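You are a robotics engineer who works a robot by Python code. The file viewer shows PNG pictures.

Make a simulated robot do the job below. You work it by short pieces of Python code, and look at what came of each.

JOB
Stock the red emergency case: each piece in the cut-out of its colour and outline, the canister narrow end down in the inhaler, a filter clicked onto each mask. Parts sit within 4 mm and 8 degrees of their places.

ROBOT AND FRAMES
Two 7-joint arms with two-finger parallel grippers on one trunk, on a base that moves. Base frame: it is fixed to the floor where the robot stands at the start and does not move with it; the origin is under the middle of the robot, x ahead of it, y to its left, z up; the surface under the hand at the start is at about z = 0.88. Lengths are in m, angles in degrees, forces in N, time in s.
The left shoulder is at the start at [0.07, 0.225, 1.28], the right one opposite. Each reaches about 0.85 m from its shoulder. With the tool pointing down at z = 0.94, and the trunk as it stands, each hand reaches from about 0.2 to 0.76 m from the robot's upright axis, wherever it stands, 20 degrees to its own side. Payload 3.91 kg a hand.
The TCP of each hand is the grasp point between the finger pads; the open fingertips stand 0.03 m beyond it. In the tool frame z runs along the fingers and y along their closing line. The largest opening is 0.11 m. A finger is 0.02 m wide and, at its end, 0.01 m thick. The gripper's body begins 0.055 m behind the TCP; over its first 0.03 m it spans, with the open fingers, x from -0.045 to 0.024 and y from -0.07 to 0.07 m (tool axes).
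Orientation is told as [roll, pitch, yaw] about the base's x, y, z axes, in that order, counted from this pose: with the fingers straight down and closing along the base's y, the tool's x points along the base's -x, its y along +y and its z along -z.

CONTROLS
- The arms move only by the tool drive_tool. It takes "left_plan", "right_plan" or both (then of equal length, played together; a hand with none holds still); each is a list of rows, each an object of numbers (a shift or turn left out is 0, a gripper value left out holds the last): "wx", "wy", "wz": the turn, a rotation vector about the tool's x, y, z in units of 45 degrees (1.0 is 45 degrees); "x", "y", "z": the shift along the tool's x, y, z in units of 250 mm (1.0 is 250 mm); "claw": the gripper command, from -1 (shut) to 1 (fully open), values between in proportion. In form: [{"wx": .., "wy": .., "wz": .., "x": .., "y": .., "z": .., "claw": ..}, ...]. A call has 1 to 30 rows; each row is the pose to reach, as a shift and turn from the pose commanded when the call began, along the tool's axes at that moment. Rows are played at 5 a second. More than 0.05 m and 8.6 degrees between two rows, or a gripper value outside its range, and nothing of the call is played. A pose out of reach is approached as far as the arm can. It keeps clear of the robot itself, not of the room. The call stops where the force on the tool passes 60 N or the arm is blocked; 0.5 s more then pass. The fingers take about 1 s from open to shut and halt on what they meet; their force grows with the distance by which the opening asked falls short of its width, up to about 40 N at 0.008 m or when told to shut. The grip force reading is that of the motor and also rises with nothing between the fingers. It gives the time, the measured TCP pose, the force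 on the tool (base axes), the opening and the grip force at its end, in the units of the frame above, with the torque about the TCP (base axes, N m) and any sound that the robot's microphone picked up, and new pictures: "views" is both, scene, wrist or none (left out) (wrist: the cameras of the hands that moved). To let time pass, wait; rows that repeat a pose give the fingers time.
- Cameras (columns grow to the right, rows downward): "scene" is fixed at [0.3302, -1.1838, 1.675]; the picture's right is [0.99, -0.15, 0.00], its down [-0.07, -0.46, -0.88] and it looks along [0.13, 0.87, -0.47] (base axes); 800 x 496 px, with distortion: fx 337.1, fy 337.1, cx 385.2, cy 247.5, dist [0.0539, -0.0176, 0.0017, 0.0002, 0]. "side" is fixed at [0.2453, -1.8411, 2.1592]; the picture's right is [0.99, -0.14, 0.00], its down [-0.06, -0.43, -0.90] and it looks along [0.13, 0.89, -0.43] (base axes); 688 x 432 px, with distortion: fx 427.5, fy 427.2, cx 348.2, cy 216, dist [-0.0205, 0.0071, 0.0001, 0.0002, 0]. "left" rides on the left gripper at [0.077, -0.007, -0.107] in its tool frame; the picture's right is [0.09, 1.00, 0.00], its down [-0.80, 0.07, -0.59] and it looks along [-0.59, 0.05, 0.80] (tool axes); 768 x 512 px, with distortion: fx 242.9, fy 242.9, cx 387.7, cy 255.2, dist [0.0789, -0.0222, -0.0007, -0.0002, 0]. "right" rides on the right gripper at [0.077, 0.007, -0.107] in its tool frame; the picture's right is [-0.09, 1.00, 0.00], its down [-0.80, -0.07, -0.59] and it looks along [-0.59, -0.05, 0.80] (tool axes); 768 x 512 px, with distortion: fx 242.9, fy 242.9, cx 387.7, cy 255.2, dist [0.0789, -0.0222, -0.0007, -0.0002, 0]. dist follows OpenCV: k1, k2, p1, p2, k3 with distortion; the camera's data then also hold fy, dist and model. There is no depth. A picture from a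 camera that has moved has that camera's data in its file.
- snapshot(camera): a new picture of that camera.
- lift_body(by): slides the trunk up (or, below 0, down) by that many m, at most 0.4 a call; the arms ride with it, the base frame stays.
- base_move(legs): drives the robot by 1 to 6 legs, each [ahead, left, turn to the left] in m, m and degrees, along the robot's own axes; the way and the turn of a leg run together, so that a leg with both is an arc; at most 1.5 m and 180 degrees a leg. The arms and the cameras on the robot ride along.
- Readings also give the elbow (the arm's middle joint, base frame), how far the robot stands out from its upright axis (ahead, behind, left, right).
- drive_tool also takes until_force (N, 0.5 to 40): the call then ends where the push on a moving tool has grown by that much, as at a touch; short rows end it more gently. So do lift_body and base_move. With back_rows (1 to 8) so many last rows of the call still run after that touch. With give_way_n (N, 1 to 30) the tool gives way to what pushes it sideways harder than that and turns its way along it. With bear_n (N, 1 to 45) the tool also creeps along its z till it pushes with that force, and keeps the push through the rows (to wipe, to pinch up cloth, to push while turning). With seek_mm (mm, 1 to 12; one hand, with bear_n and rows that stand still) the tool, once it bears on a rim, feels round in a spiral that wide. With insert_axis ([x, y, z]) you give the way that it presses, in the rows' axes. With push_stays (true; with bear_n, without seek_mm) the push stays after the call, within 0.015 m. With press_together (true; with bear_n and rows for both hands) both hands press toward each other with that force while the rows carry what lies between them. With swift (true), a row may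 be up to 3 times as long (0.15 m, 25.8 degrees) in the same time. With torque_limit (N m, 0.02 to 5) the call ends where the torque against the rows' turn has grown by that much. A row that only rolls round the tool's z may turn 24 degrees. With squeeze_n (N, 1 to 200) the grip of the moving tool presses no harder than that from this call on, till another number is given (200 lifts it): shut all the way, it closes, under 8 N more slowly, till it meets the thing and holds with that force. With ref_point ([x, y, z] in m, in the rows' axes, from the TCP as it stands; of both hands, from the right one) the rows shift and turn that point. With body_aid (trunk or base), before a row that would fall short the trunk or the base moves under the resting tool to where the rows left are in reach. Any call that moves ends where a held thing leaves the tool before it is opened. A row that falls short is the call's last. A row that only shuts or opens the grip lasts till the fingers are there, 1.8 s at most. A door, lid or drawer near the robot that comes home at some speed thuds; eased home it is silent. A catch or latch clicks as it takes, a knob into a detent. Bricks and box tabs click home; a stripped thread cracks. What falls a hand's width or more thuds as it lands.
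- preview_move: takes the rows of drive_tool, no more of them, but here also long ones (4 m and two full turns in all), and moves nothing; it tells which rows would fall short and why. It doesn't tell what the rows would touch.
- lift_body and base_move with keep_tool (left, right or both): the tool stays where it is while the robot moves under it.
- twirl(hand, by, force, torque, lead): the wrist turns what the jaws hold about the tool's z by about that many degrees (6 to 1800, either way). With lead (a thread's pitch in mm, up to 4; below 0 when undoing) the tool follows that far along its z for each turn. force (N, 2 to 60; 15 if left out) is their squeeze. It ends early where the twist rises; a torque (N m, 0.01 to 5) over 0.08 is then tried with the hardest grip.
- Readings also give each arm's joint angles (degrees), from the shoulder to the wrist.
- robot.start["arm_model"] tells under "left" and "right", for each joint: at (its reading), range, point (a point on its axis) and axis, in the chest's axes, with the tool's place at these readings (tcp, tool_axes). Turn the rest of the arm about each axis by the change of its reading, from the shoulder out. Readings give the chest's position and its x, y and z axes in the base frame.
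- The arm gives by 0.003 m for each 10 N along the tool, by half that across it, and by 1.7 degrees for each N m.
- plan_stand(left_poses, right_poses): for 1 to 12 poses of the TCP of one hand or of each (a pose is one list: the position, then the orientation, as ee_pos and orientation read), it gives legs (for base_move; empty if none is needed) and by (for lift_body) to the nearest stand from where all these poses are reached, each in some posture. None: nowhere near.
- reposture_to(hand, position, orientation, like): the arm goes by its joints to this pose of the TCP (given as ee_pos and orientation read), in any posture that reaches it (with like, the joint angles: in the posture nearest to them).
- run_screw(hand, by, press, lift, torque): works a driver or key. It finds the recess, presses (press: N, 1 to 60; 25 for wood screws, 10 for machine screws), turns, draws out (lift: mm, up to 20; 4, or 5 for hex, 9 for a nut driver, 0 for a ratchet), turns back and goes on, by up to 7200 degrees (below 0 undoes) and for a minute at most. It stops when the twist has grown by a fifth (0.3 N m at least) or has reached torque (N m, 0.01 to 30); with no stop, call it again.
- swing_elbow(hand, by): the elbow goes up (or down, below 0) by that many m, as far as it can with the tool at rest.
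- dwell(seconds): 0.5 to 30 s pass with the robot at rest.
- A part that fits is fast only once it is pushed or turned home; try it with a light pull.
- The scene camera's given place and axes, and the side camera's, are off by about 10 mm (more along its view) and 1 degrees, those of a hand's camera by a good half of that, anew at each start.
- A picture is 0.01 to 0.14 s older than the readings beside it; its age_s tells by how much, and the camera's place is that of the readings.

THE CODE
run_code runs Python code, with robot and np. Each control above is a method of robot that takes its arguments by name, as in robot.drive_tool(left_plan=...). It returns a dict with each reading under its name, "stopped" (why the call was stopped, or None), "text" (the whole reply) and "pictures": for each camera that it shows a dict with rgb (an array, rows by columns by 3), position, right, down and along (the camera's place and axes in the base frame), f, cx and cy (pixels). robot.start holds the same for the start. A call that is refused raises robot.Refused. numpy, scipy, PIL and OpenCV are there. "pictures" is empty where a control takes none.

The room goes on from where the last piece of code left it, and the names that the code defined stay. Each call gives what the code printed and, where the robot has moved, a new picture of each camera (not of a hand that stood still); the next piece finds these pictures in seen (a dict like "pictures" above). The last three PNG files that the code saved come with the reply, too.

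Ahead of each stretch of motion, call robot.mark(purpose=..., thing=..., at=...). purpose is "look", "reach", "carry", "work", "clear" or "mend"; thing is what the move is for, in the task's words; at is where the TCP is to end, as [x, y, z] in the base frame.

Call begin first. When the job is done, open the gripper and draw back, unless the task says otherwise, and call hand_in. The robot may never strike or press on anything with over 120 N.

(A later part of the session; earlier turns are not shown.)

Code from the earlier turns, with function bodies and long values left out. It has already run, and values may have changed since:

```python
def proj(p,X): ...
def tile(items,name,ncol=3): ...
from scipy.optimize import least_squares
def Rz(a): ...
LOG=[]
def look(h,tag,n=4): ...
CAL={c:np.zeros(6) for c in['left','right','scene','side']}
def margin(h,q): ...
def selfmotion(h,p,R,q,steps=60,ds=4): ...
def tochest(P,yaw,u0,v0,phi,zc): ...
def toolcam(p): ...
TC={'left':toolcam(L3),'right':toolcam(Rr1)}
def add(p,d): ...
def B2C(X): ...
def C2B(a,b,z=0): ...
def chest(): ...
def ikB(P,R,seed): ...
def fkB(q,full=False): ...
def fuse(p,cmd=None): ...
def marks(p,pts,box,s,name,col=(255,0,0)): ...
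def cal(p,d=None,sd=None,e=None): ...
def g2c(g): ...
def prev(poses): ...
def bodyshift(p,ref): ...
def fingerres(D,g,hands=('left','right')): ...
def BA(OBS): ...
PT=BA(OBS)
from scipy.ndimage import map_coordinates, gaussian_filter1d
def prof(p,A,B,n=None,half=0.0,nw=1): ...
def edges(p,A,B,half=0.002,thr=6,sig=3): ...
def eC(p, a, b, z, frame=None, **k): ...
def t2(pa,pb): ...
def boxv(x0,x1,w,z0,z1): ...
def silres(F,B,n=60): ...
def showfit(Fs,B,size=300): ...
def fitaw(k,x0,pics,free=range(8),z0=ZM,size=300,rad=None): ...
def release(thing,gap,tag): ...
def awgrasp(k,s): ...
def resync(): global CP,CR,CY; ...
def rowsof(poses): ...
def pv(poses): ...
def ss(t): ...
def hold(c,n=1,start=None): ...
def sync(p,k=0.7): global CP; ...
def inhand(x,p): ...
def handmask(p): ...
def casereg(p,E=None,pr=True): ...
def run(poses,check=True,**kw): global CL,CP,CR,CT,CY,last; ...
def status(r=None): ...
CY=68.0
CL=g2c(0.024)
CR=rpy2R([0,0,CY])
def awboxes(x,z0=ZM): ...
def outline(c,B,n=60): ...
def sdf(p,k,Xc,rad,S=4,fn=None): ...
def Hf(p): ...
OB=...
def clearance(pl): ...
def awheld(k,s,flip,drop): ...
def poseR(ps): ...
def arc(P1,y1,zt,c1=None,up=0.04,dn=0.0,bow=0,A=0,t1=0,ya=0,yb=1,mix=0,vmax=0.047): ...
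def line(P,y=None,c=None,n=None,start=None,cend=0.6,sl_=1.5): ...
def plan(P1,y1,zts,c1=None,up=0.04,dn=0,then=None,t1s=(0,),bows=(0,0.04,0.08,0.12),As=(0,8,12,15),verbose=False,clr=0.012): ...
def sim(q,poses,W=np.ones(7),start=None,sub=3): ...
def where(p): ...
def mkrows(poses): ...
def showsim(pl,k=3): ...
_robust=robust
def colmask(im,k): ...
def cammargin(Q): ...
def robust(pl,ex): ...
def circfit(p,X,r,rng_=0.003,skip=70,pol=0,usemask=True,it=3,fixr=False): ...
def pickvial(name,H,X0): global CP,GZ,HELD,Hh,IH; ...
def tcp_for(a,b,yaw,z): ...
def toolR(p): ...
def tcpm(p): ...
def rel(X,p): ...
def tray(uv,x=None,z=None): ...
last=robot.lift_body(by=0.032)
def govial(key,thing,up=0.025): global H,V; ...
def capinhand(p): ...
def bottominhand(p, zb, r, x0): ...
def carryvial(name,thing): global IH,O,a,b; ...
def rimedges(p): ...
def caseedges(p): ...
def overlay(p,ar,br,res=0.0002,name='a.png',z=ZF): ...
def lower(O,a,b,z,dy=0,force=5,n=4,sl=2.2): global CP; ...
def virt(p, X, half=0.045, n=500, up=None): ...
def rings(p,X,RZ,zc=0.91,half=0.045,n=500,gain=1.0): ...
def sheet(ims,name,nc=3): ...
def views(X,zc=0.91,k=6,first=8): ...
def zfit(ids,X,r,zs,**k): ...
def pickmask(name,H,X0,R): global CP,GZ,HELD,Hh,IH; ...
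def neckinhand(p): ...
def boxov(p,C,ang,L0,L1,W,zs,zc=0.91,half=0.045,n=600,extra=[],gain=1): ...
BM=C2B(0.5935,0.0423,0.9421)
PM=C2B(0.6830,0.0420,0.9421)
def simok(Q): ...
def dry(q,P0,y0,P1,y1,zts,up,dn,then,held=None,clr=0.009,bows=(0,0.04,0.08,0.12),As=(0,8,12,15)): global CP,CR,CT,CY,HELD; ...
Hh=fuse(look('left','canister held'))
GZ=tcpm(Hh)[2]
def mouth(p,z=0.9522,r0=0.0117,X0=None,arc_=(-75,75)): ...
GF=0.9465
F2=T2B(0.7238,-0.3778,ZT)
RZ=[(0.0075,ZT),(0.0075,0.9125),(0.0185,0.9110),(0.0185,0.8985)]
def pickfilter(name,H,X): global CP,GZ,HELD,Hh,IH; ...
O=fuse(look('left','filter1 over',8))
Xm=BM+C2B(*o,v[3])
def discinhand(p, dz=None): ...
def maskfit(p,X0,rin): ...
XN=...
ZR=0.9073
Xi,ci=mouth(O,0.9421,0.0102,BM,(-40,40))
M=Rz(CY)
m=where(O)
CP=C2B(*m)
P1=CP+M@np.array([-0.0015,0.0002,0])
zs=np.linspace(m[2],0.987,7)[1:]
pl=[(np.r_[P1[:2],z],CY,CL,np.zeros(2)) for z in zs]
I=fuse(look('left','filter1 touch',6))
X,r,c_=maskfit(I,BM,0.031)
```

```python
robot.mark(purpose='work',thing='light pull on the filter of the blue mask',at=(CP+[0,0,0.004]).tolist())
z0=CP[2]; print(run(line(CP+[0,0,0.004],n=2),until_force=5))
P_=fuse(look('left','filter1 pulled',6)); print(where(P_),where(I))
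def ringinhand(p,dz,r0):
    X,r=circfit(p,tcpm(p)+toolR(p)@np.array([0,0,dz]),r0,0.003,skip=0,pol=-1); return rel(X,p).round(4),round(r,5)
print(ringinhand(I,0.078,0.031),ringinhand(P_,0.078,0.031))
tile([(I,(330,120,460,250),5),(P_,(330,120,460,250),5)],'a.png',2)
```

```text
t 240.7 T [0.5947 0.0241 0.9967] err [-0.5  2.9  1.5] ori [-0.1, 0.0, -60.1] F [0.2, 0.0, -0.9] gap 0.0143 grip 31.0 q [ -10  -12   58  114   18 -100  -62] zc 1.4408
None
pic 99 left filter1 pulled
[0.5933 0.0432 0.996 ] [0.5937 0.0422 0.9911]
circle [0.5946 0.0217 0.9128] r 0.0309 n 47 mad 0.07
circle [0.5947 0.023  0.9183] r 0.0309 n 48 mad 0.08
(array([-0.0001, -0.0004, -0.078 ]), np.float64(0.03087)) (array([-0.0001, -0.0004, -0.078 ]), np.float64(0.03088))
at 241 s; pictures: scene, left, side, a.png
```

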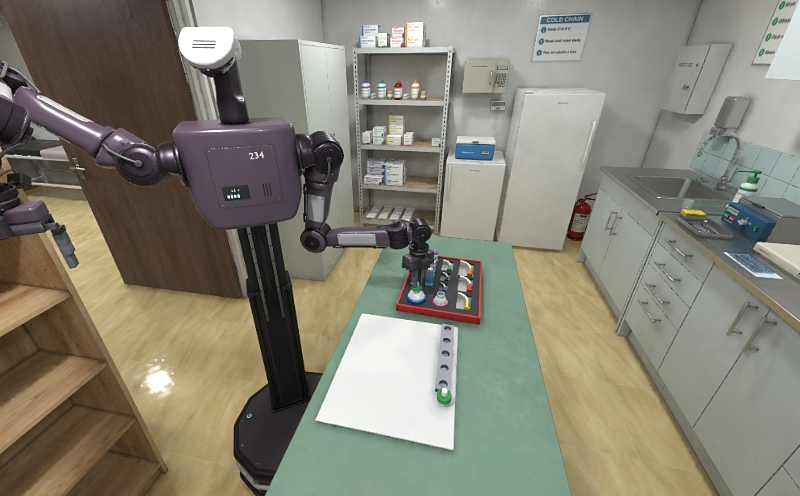

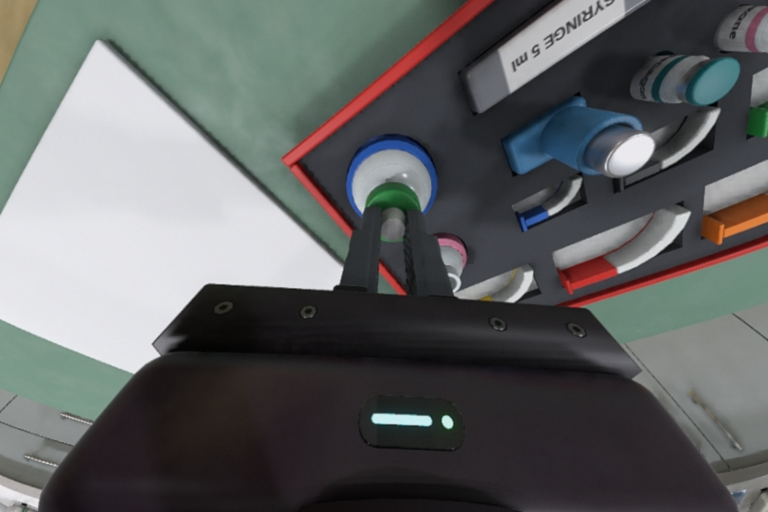

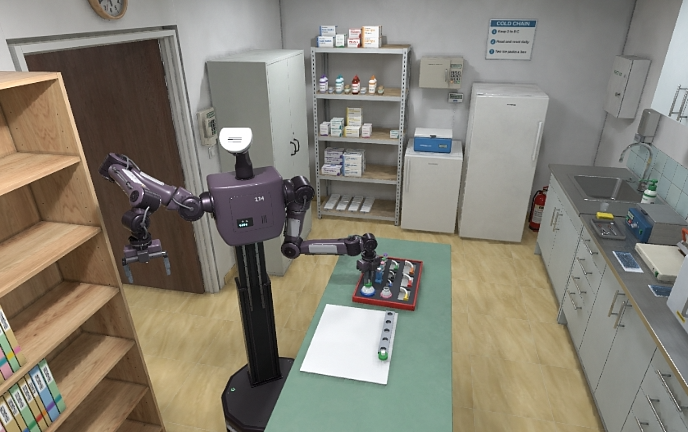

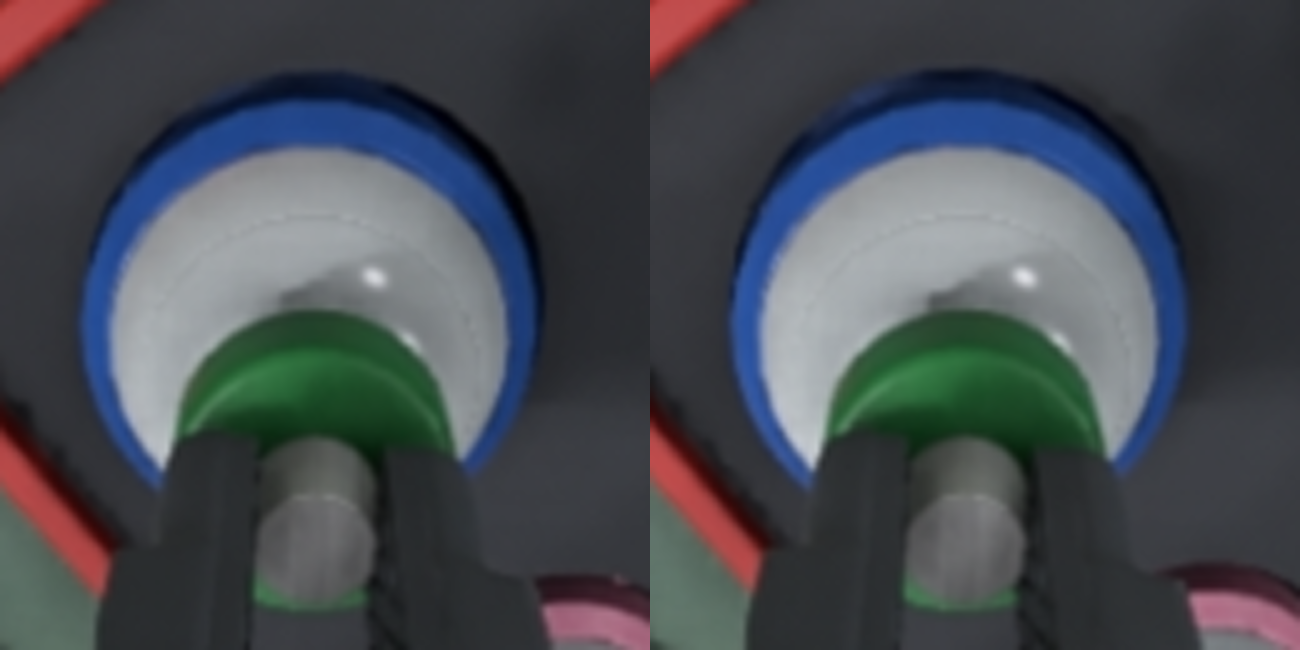

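```python
m=where(P_); CP=C2B(*m); robot.mark(purpose='work',thing='seat the blue mask with its filter',at=C2B(0.5930,0.0440,0.991).tolist())
print(run(line(C2B(0.5930,0.0440,0.9865),n=3),until_force=8))
I=fuse(look('left','filter1 seated',6)); print(where(I),ringinhand(I,0.078,0.031))
assert where(I)[2]<0.9925
CP=C2B(*where(I)); R_=release('filter',0.030,'filter1 released'); HELD=np.zeros((0,3))
X,r,c_=maskfit(R_,BM,0.031); print(c_)
tile([(R_,(330,120,460,250),5)],'a.png',1)
```

```text
t 242.0 T [0.5957 0.024  0.9909] err [1.5 0.7 0. ] ori [-0.2, 0.0, -60.1] F [-0.8, -1.1, 1.6] gap 0.0143 grip 30.5 q [-10 -12  59 114  18 -99 -62] zc 1.4408
    ["stopped in row 3 (left hand): the force on the tool changed by as much as was asked; the commanded pose now lies on the row's line, as far along as the tool got"]
stopped in row 3 (left hand): the force on the tool changed by as much as was asked; the commanded pose now lies on the row's line, as far along as the tool got
pic 100 left filter1 seated
circle [0.595  0.0239 0.9135] r 0.0309 n 47 mad 0.07
[0.5931 0.0442 0.9918] (array([-0.0002, -0.0002, -0.078 ]), np.float64(0.03085))
t 242.7 T [0.5953 0.025  0.991 ] err [ 1.1  1.6 -0.8] ori [-0.1, 0.1, -60.1] F [-0.1, -0.3, 0.6] gap 0.0304 grip 0.1 q [-10 -12  59 114  18 -99 -62] zc 1.4408
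pic 101 left filter1 released
circle [0.5953 0.0237 0.9132] r 0.031 n 44 mad 0.07
[0.59307351 0.04427739 0.9131    ]
at 243 s; pictures: scene, left, side, a.png
```

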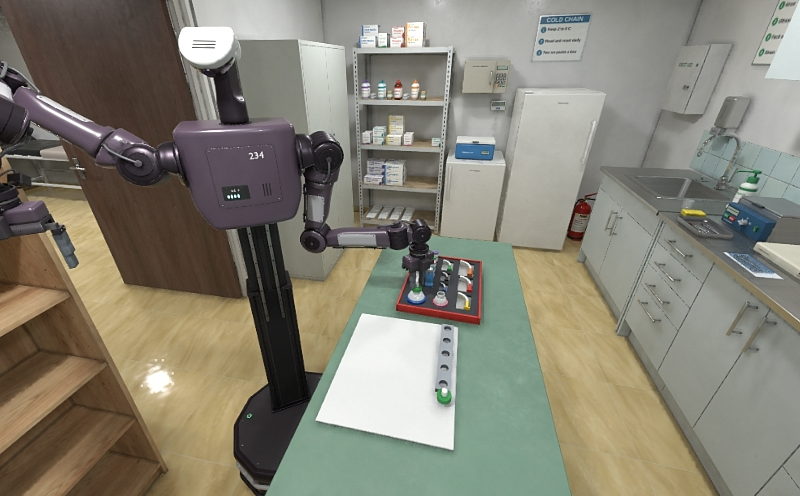

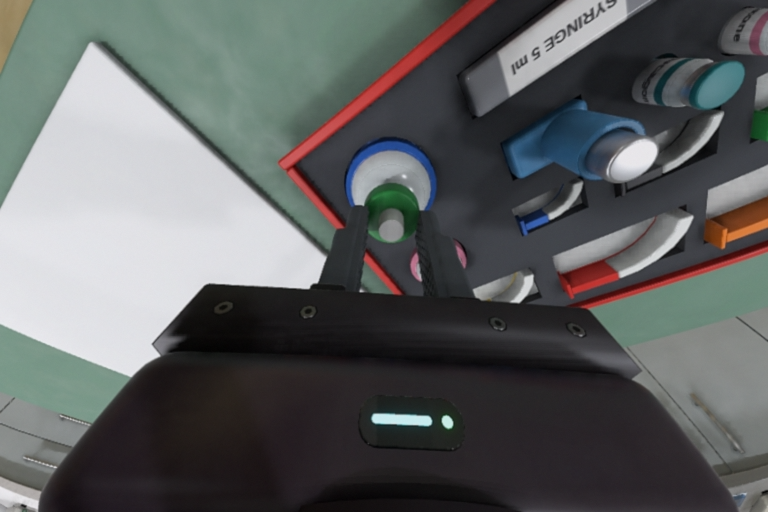

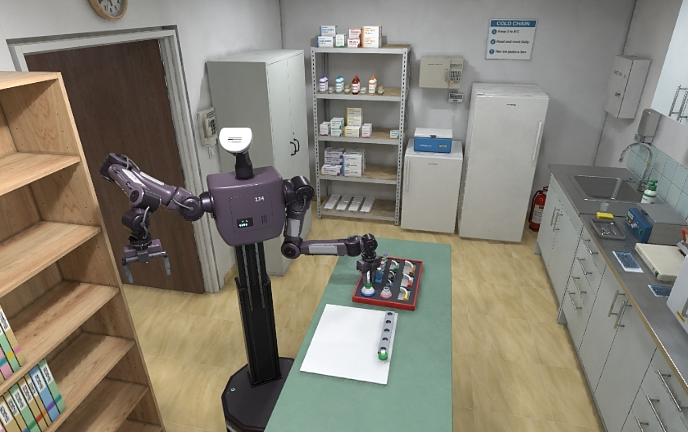

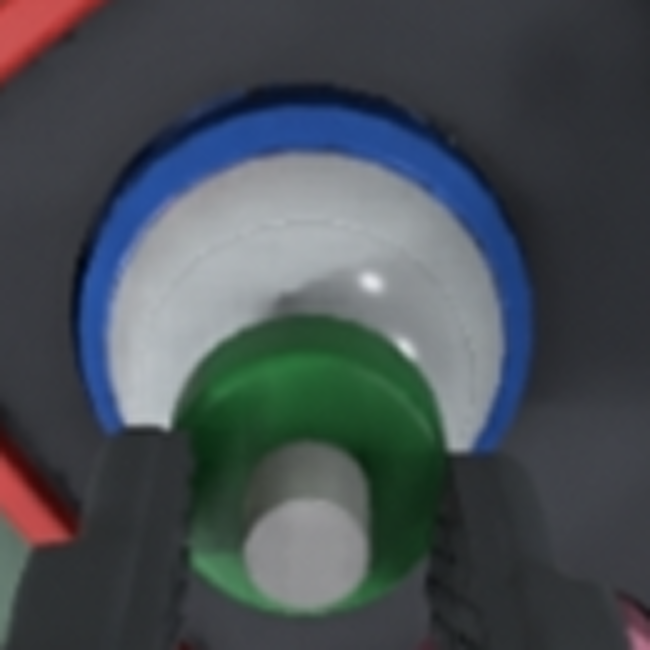

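```python
OB.pop('f2'); OB.pop('bm'); OB.pop('bmr')
pl=arc(np.r_[F2[:2],0.975],-85,1.018,g2c(0.030),0.026,0.015)
ex=[(np.r_[F2[:2],GF],-85,pl[-1][2],np.zeros(2))]
Q=sim(last['left_joint angles'],pl+ex,start=(CP,CR)); print(Q.round().astype(int).tolist(),clearance(pl))
print([B2C(p[0]).round(3).tolist() for p in pl])
t=_robust(pl,ex); print(t); assert t is None and simok(Q[4:]) is None
robot.mark(purpose='reach',thing='filter',at=[*F2[:2].tolist(),GF])
run(pl); BM=C2B(0.5931,0.0443,0.9421); OB['bm']=(BM[:2],0.019,0.973); H=fuse(look('left','filter2 hover'))
X,r=circfit(H,F2,0.0075,0.003,skip=70,pol=-1); print(rel(X,H))
X2,r2=circfit(H,np.r_[X[:2],0.911],0.0185,0.002,skip=80); print(rel(X2,H))
sheet([rings(H,X,RZ,zc=0.91,half=0.035,n=700)],'a.png',1)
```

```text
[[-12, -10, 57, 118, 18, -103, -60], [-12, -7, 49, 116, 18, -104, -54], [-10, -4, 43, 114, 17, -104, -49], [-8, -1, 37, 110, 17, -104, -45], [-4, 2, 31, 106, 16, -104, -42], [1, 5, 27, 100, 16, -104, -39], [7, 7, 22, 94, 15, -103, -38], [13, 8, 19, 87, 14, -102, -36], [20, 8, 15, 78, 13, -100, -36], [27, 8, 13, 68, 12, -96, -35], [34, 8, 12, 54, 11, -89, -35], [35, 8, 12, 51, 10, -86, -35], [36, 8, 13, 44, 10, -81, -34]] (np.float64(0.05350535333796336), 'pm')
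[[0.593, 0.044, 1.018], [0.608, 0.004, 1.018], [0.622, -0.037, 1.018], [0.637, -0.077, 1.018], [0.652, -0.118, 1.018], [0.666, -0.159, 1.018], [0.681, -0.199, 1.018], [0.696, -0.24, 1.018], [0.711, -0.28, 1.018], [0.725, -0.321, 1.015], [0.736, -0.352, 0.992], [0.737, -0.352, 0.975]]
None
t 245.6 T [ 0.7236 -0.3778  0.9761] err [-0.2 -0.   1.1] ori [0.1, 0.0, -85.1] F [0.4, -1.2, 0.1] gap 0.0304 grip 0.0 q [ 33   8  13  53   8 -87 -33] zc 1.4403
pic 102 left filter2 hover
circle [ 0.7235 -0.3789  0.9266] r 0.0075 n 44 mad 0.06
[ 0.00048904 -0.00045973 -0.04885458]
circle [ 0.7235 -0.3788  0.911 ] r 0.0187 n 31 mad 0.06
[ 0.00038231 -0.00041145 -0.06445442]
at 246 s; pictures: scene, left, side, a.png
```

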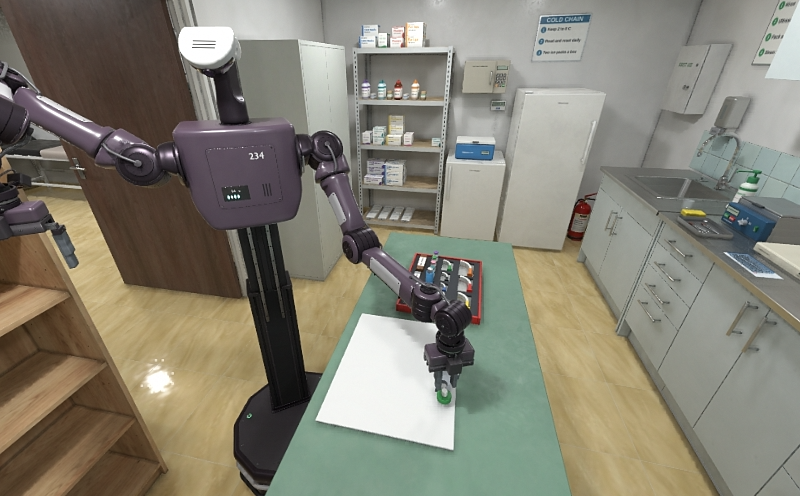

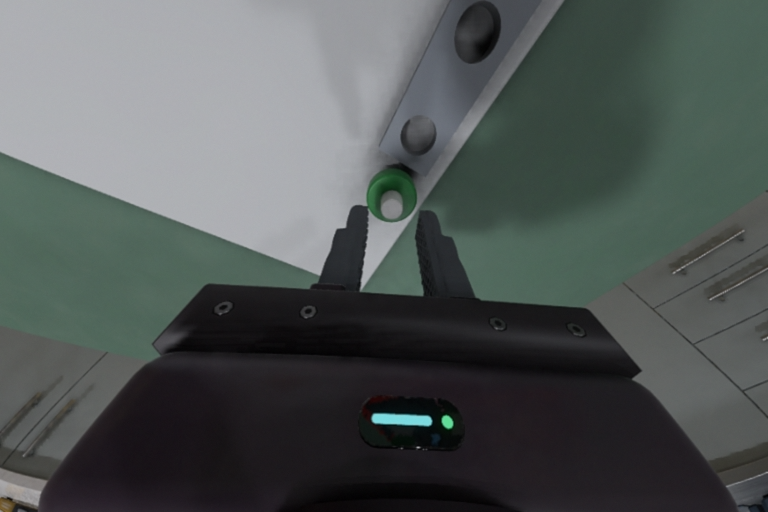

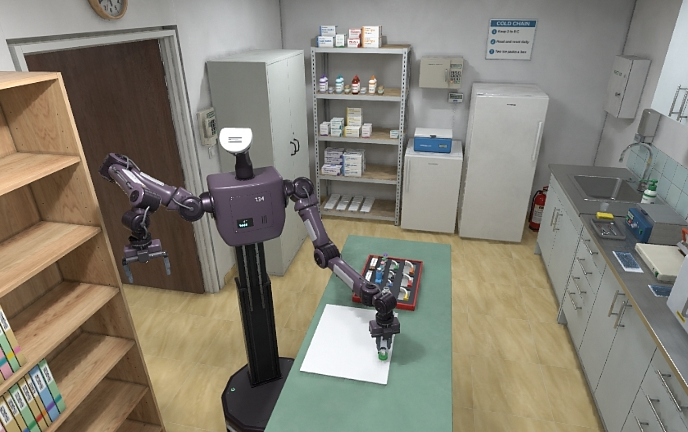

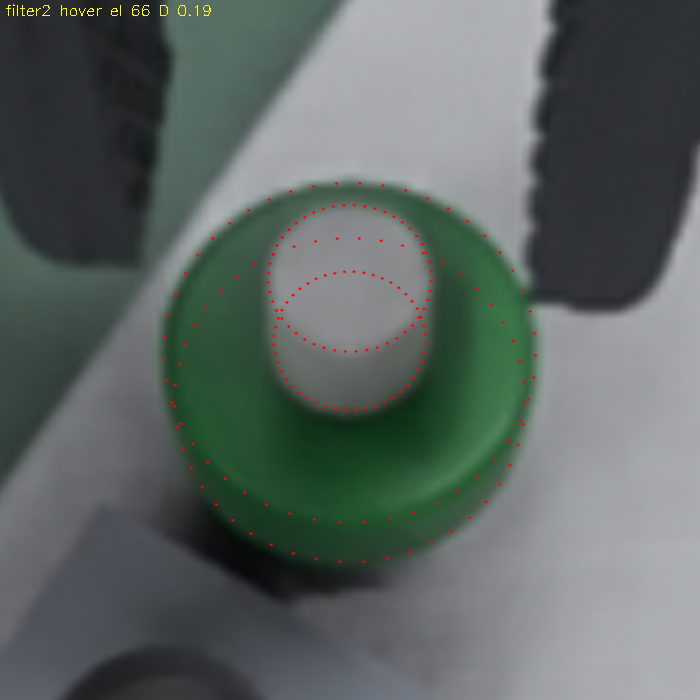

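```python
pickfilter('filter2',H,X); print(discinhand(Hh,GZ-0.8985).round(4))
a,b=B2C(PM)[:2]; ZT0=GZ+0.9421-0.8868; OB['pm']=(PM[:2],0.014,0.942); OB['rim']=(C2B(0.69,-0.01)[:2],0.015,0.907)
Yf=-85; Pt=tcp_for(a,b,Yf,ZT0+0.014); pl=arc(Pt,Yf,1.021,None,0.03,0.004)
pl=pl[:-1]+[((pl[-2][0]*0.25+pl[-1][0]*0.75),Yf,CL,np.zeros(2)),pl[-1]]
ex=[(np.r_[Pt[:2],ZT0-0.02],Yf,CL,np.zeros(2))]
Q=sim(last['left_joint angles'],pl+ex,start=(CP,CR)); print(Q.round().astype(int).tolist(),clearance(pl),simok(Q),_robust(pl,ex))
```

```text
t 247.6 T [ 0.7243 -0.3767  0.9439] err [ 0.2  2.3 -2.1] ori [0.1, 0.0, -85.1] F [-0.4, 1.0, 3.0] gap 0.0143 grip 29.0 q [ 35   8  13  46   8 -81 -33] zc 1.4404
pic 103 left filter2 held
sync mm [ 0.7  1.7 -1.7]
circle [ 0.7241 -0.3765  0.9266] r 0.0073 n 44 mad 0.17
in hand [-0.001  -0.0001 -0.0177] 0.944322362284024
[-0.0015  0.0007]
[[34, 8, 12, 51, 8, -86, -33], [30, 9, 13, 63, 9, -94, -34], [23, 9, 17, 74, 8, -99, -37], [17, 9, 22, 81, 7, -101, -40], [12, 8, 27, 88, 6, -102, -44], [8, 7, 33, 93, 5, -103, -48], [5, 5, 39, 97, 4, -104, -53], [2, 4, 46, 100, 3, -104, -58], [1, 2, 53, 102, 1, -104, -64], [1, 2, 60, 102, 0, -104, -70], [1, 2, 62, 102, 0, -103, -72], [1, 2, 62, 101, 0, -103, -72], [0, 1, 62, 97, 0, -98, -72]] (np.float64(0.013500000000000179), 'pm') None None
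at 248 s; pictures: scene, left, side, a.png
```

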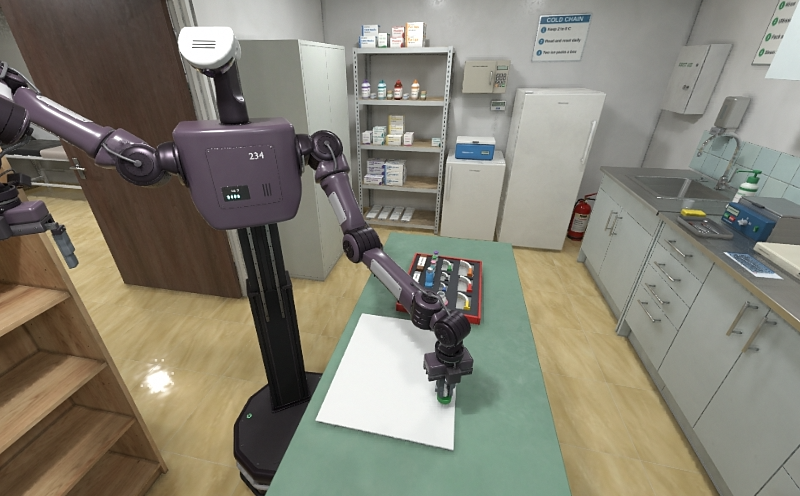

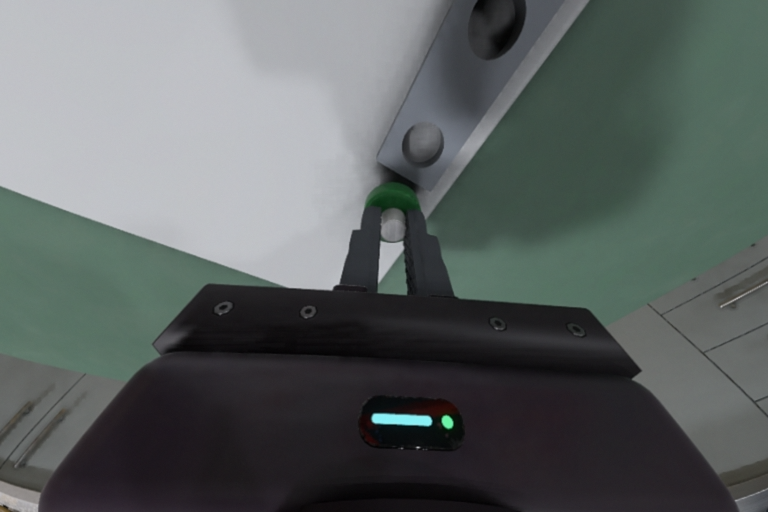

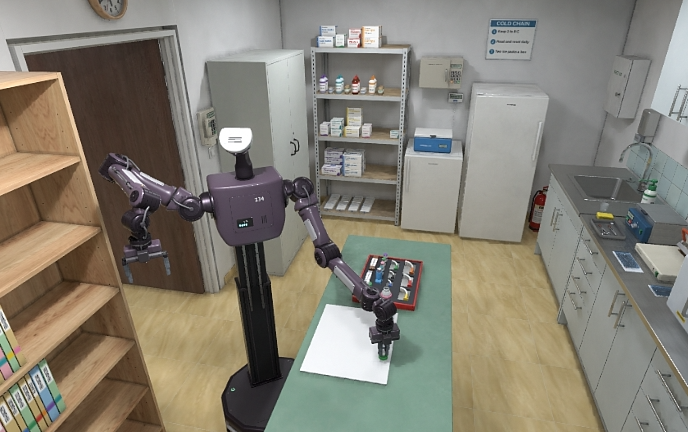

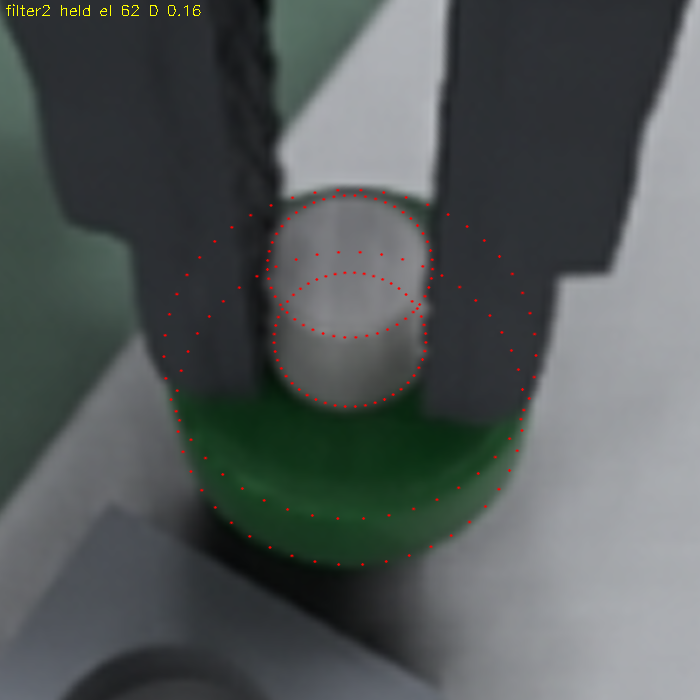

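```python
robot.mark(purpose='carry',thing='filter onto the pink mask',at=[*Pt[:2].tolist(),ZT0])
run(pl); O=fuse(look('left','filter2 over',8)); casereg(O); print(where(O),B2C(Pt),B2C(tcpm(O))-B2C(CP))
print([discinhand(O,dz).round(4) for dz in(GZ-0.8985,0.0466,0.0476)])
X,r,c_=maskfit(O,PM,0.0217); M=Rz(O['ori'][2]); print(c_,((X-tcpm(O))@M).round(4),(toolR(O)[:,2]@M).round(4))
Xi,ci=mouth(O,0.9421,0.0102,PM,(-40,40)); print(ci,((Xi-tcpm(O))@M).round(4),((CP-tcpm(O))@M).round(4))
Xm=np.r_[X[:2],Xi[2]]
sheet([rings(O,Xm,[],zc=0.95,half=0.045,n=700),rings(O,Xm,[(0.0102,Xm[2]),(0.013,Xm[2]),(0.013,Xm[2]-0.012),(r,X[2])],zc=0.95,half=0.045,n=700)],'a.png',2)
tile([(LOG[97],(350,165,435,255),7),(O,(350,165,435,255),7)],'b.png',2)
```

```text
t 250.3 T [0.6854 0.0165 1.012 ] err [ 0.8 -0.7 -1.6] ori [0.0, -0.1, -85.2] F [-0.7, 0.1, 0.1] gap 0.0143 grip 29.6 q [   1    2   62  101    2 -103  -74] zc 1.4427
pic 104 left filter2 over
filter2 over n 71 case seen at offset mm [-0.85 -2.34] deg -0.26 dz -0.4 mad 0.17
[0.6843 0.0425 1.0121] [0.68352524 0.04110647 1.01362236] [-3.38303361e-05 -9.31234602e-04 -1.96573792e-03]
[array([-0.0004, -0.0001]), array([-0.0002, -0.0001]), array([ 0.0002, -0.0001])]
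circle [0.6836 0.015  0.9127] r 0.0231 n 32 mad 0.69
[0.68353854 0.04123067 0.9131    ] [ 0.0008 -0.0013 -0.099 ] [ 5.0e-04 -2.6e-03 -1.0e+00]
[0.68172102 0.04113049 0.9421    ] [ 0.0001 -0.003  -0.07  ] [-0.0008  0.0005  0.002 ]
at 250 s; pictures: scene, left, side, a.png, b.png
```

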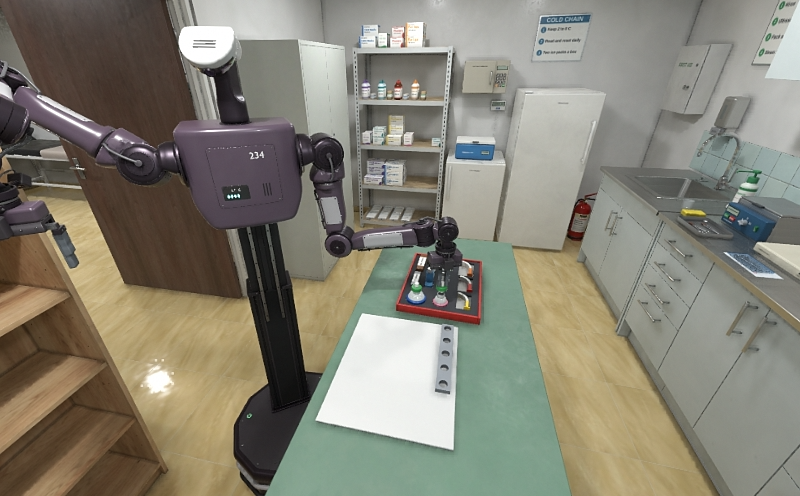

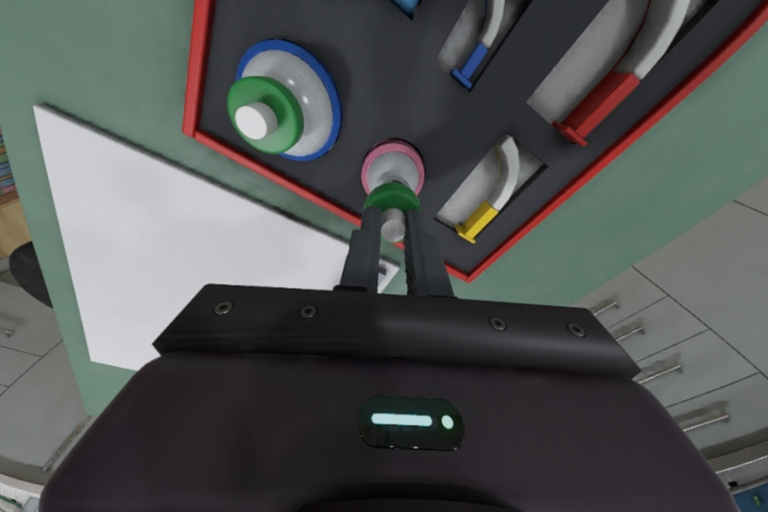

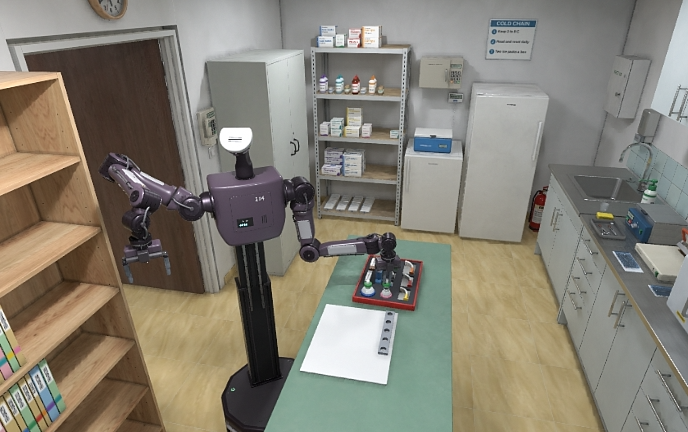

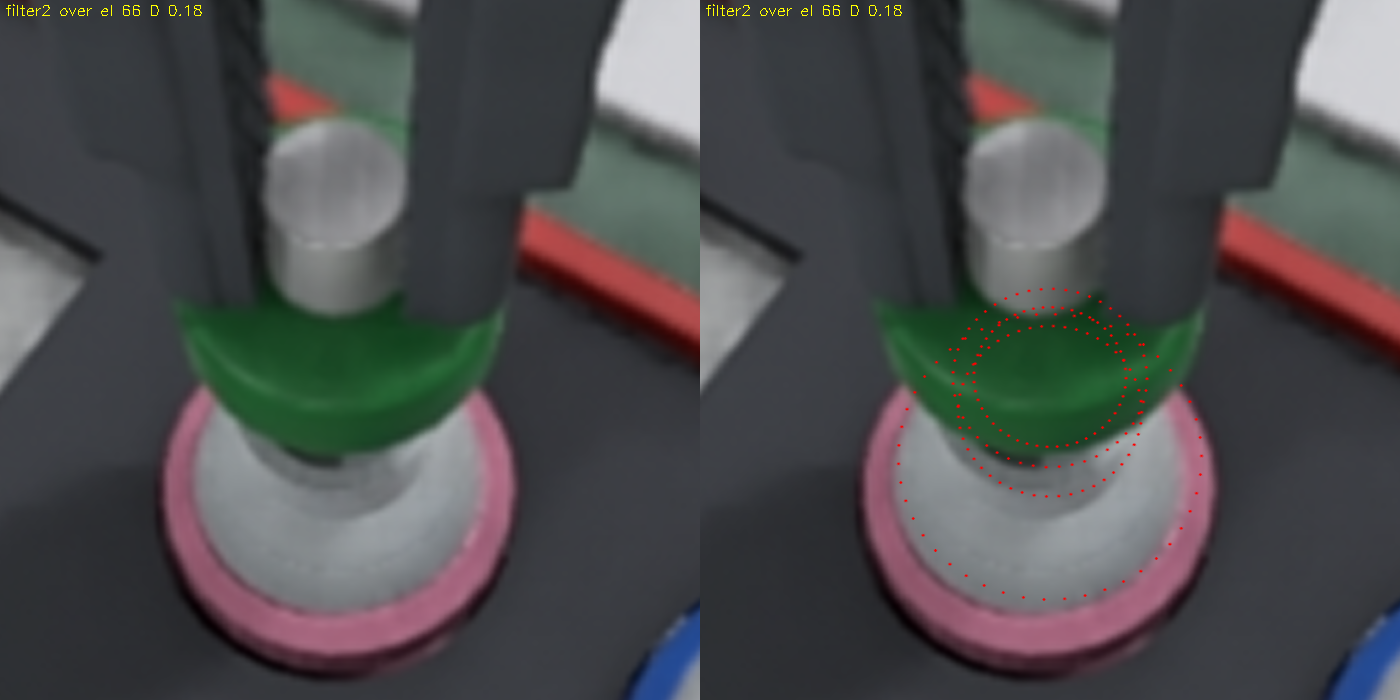

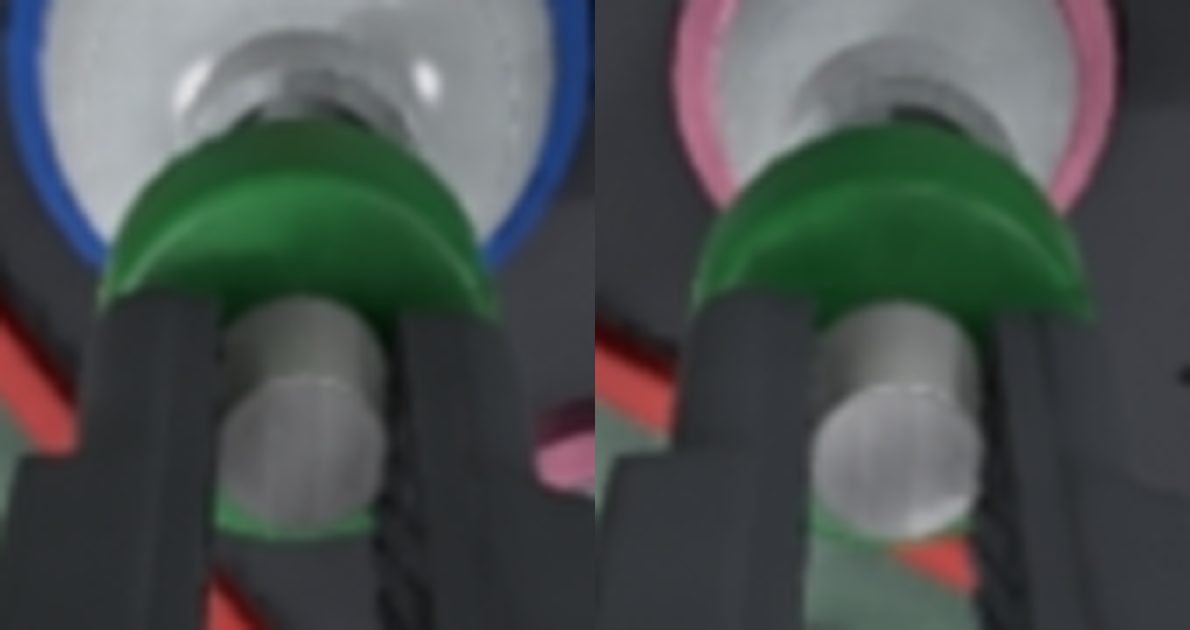

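```python
def pinkfit(p,X,r=0.0217,rng=0.004,span=110):
    c=cal(p); X=np.array(X,float); rgb=p['rgb'].astype(float); ch=(rgb[...,0]-rgb[...,1])
    for it in range(4):
        R_=rng if it==0 else 0.0015; s=np.linspace(-R_,R_,61); A=[];B=[]; d=c['position'][:2]-X[:2]; ac=np.arctan2(d[1],d[0])
        for t in np.radians(np.linspace(-span,span,55))+ac:
            n=np.array([np.cos(t),np.sin(t),0]); uv=proj(c,X+np.outer(r+s,n)); g=gaussian_filter1d(map_coordinates(ch,[uv[:,1],uv[:,0]],order=3,prefilter=False),2,order=1); j=g.argmax()
            if 0<j<60: A.append([n[0],n[1],1]);B.append(s[j])
        A=np.array(A);B=np.array(B); w=least_squares(lambda w:(A@w-B)/0.00015,np.zeros(3),loss='cauchy').x; X[:2]+=w[:2]; r+=w[2]
    return X,r,np.median(np.abs(A@w-B))*1000
Xr,rr,md=pinkfit(LOG[73],np.r_[XN[73][:2],ZR]); print('check on mat',((Xr-XN[73])[:2]@Rz(LOG[73]['ori'][2])[:2,:2]*1000).round(2),rr,md)
o,v,_,_=casereg(O); X,r,md=pinkfit(O,np.r_[(PM+C2B(*o,0))[:2],ZR+0.0058+v[3]]); print(B2C(X)-[*o,v[3]],r,md,((X-tcpm(O))@M).round(4))
Xm=np.r_[X[:2],0.9421+v[3]]
sheet([rings(O,Xm,[(0.0102,Xm[2]),(0.013,Xm[2]),(0.013,Xm[2]-0.012),(r,X[2])],zc=0.95,half=0.045,n=800)],'a.png',1)
```

```text
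check on mat [-0.44 -0.11] 0.021868488923947667 0.05093644331958508
filter2 over n 71 case seen at offset mm [-0.85 -2.34] deg -0.26 dz -0.4 mad 0.17
[0.68340517 0.04499048 0.9131    ] 0.02191780538657197 0.05691617863519362 [-0.0026  0.0003 -0.099 ]
at 250 s; pictures: a.png
```

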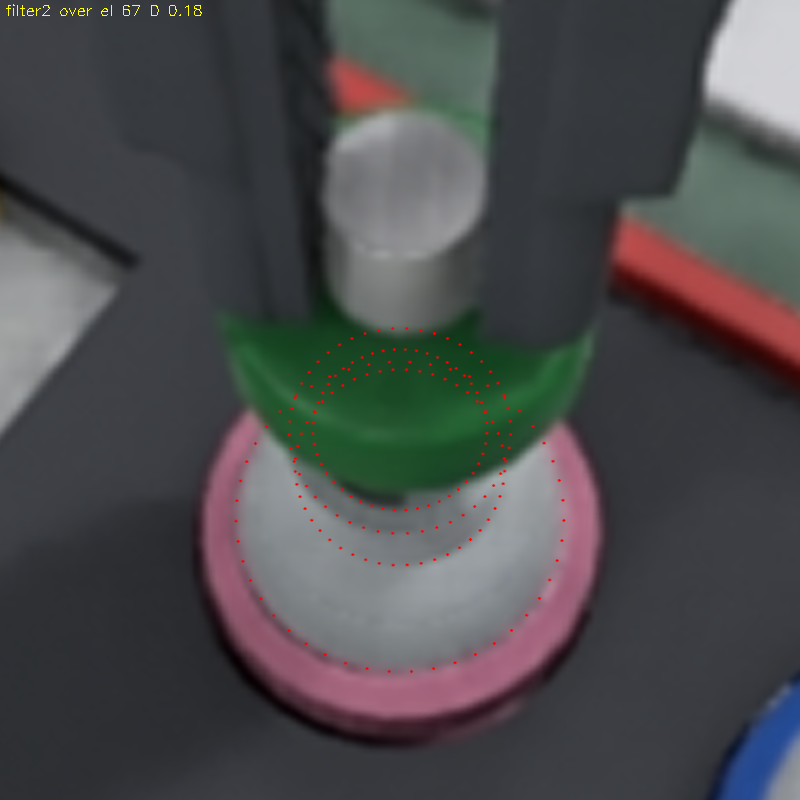

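```python
M=Rz(CY); m=where(O); CP=C2B(*m); P1=CP+M@np.array([-0.0016,0.0004,0])
zs=np.linspace(m[2],0.9855,7)[1:]
pl=[(np.r_[P1[:2],z],CY,CL,np.zeros(2)) for z in zs]
print(run(pl,until_force=4))
I=fuse(look('left','filter2 touch',6)); print(where(I),I['ori'],discinhand(I,0.0466).round(4),'expect seated',ZT0-0.0103)
o,v,_,_=casereg(I); X,r,md=pinkfit(I,np.r_[tcpm(I)[:2],ZR+0.0058+v[3]]); print(B2C(X)-[*o,v[3]],r,md,((X-tcpm(I))@M).round(4))
sheet([rings(I,X,[],zc=0.94,half=0.045,n=700)],'a.png',1)
```

```text
t 252.2 T [0.6834 0.0181 0.9898] err [-1.6 -2.1  0. ] ori [0.0, -0.1, -85.1] F [-0.2, -0.1, -0.2] gap 0.0142 grip 29.9 q [  0   1  62  98   2 -99 -74] zc 1.4427
    ['heard: snap', "stopped in row 6 (left hand): the force on the tool changed by as much as was asked; the commanded pose now lies on the row's line, as far along as the tool got"]
stopped in row 6 (left hand): the force on the tool changed by as much as was asked; the commanded pose now lies on the row's line, as far along as the tool got
pic 105 left filter2 touch
[0.6832 0.0426 0.9894] [  0.   -0.1 -85.1] [-0.0002 -0.0001] expect seated 0.9893223622840241
filter2 touch n 65 case seen at offset mm [-0.65 -0.37] deg -0.1 dz 0.25 mad 0.31
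[0.68243688 0.04287797 0.9131    ] 0.021930027434866498 0.09874005683168582 [-0.0006 -0.0005 -0.0763]
at 252 s; pictures: scene, left, side, a.png
```

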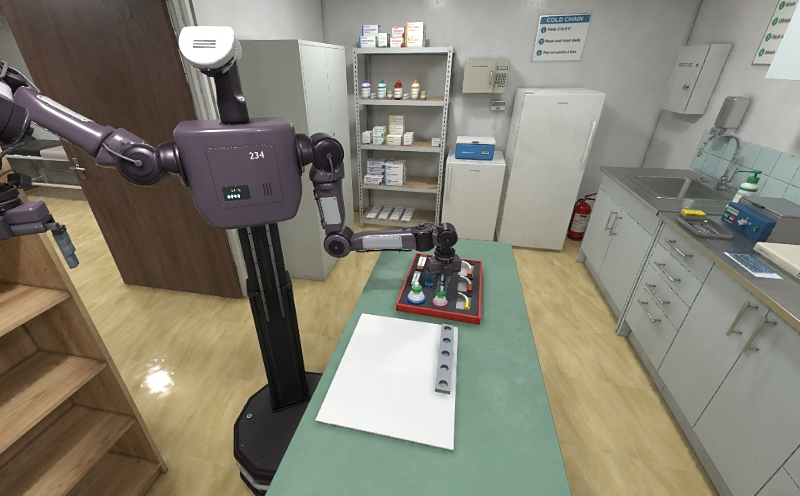

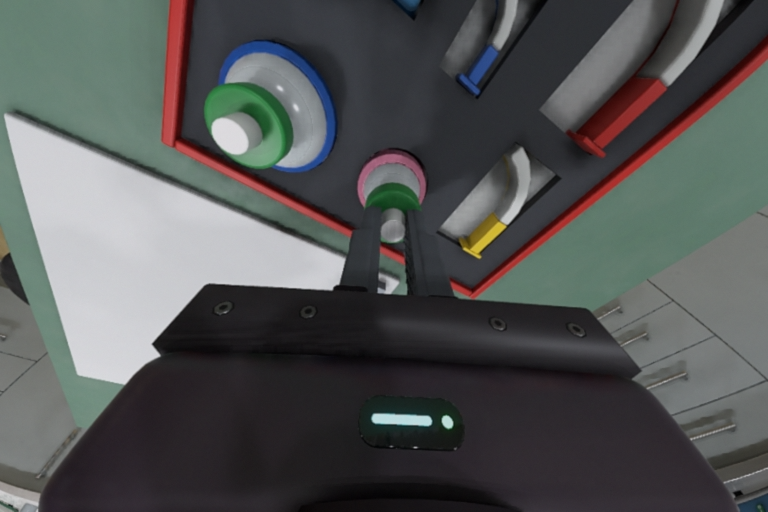

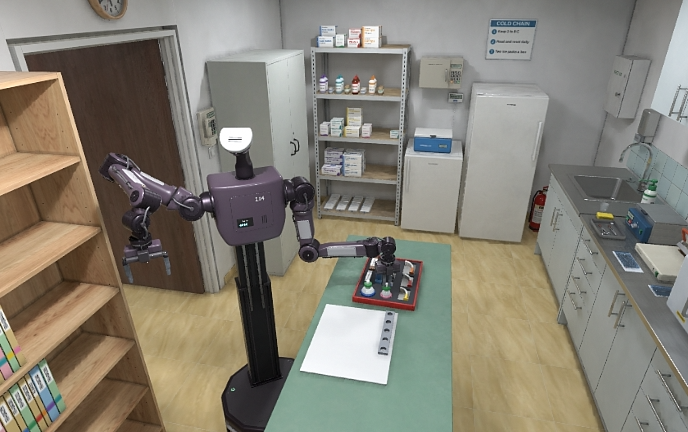

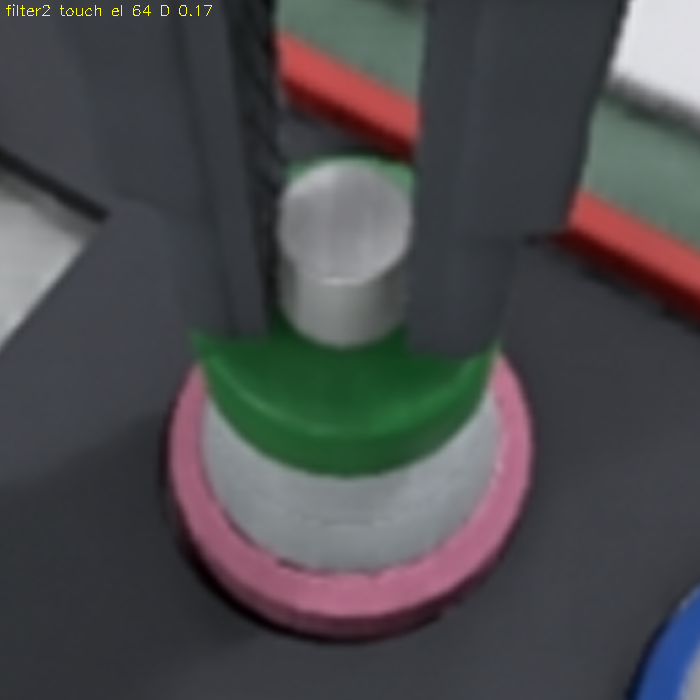

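```python
robot.mark(purpose='work',thing='light pull on the filter of the pink mask',at=(CP+[0,0,0.004]).tolist())
print(run(line(CP+[0,0,0.0035],n=2),until_force=5))
P_=fuse(look('left','filter2 pulled',6)); print(where(P_),where(I))
def pinkinhand(p):
    X,r,md=pinkfit(p,tcpm(p)+toolR(p)@np.array([0,0,0.0763])); return rel(X,p).round(4),round(r,5)
print(pinkinhand(I),pinkinhand(P_))
tile([(I,(330,120,460,250),5),(P_,(330,120,460,250),5)],'a.png',2)
```

```text
t 253.0 T [0.6852 0.019  0.9927] err [ 0.2 -1.2 -0.6] ori [0.0, -0.1, -85.1] F [0.0, -0.4, -0.9] gap 0.0142 grip 29.3 q [   0    1   62   98    2 -100  -74] zc 1.4427
None
pic 106 left filter2 pulled
[0.6841 0.042  0.9927] [0.6832 0.0426 0.9894]
(array([-0.0006, -0.0004, -0.0763]), np.float64(0.02193)) (array([-0.0007, -0.0003, -0.0763]), np.float64(0.02201))
at 253 s; pictures: scene, left, side, a.png
```

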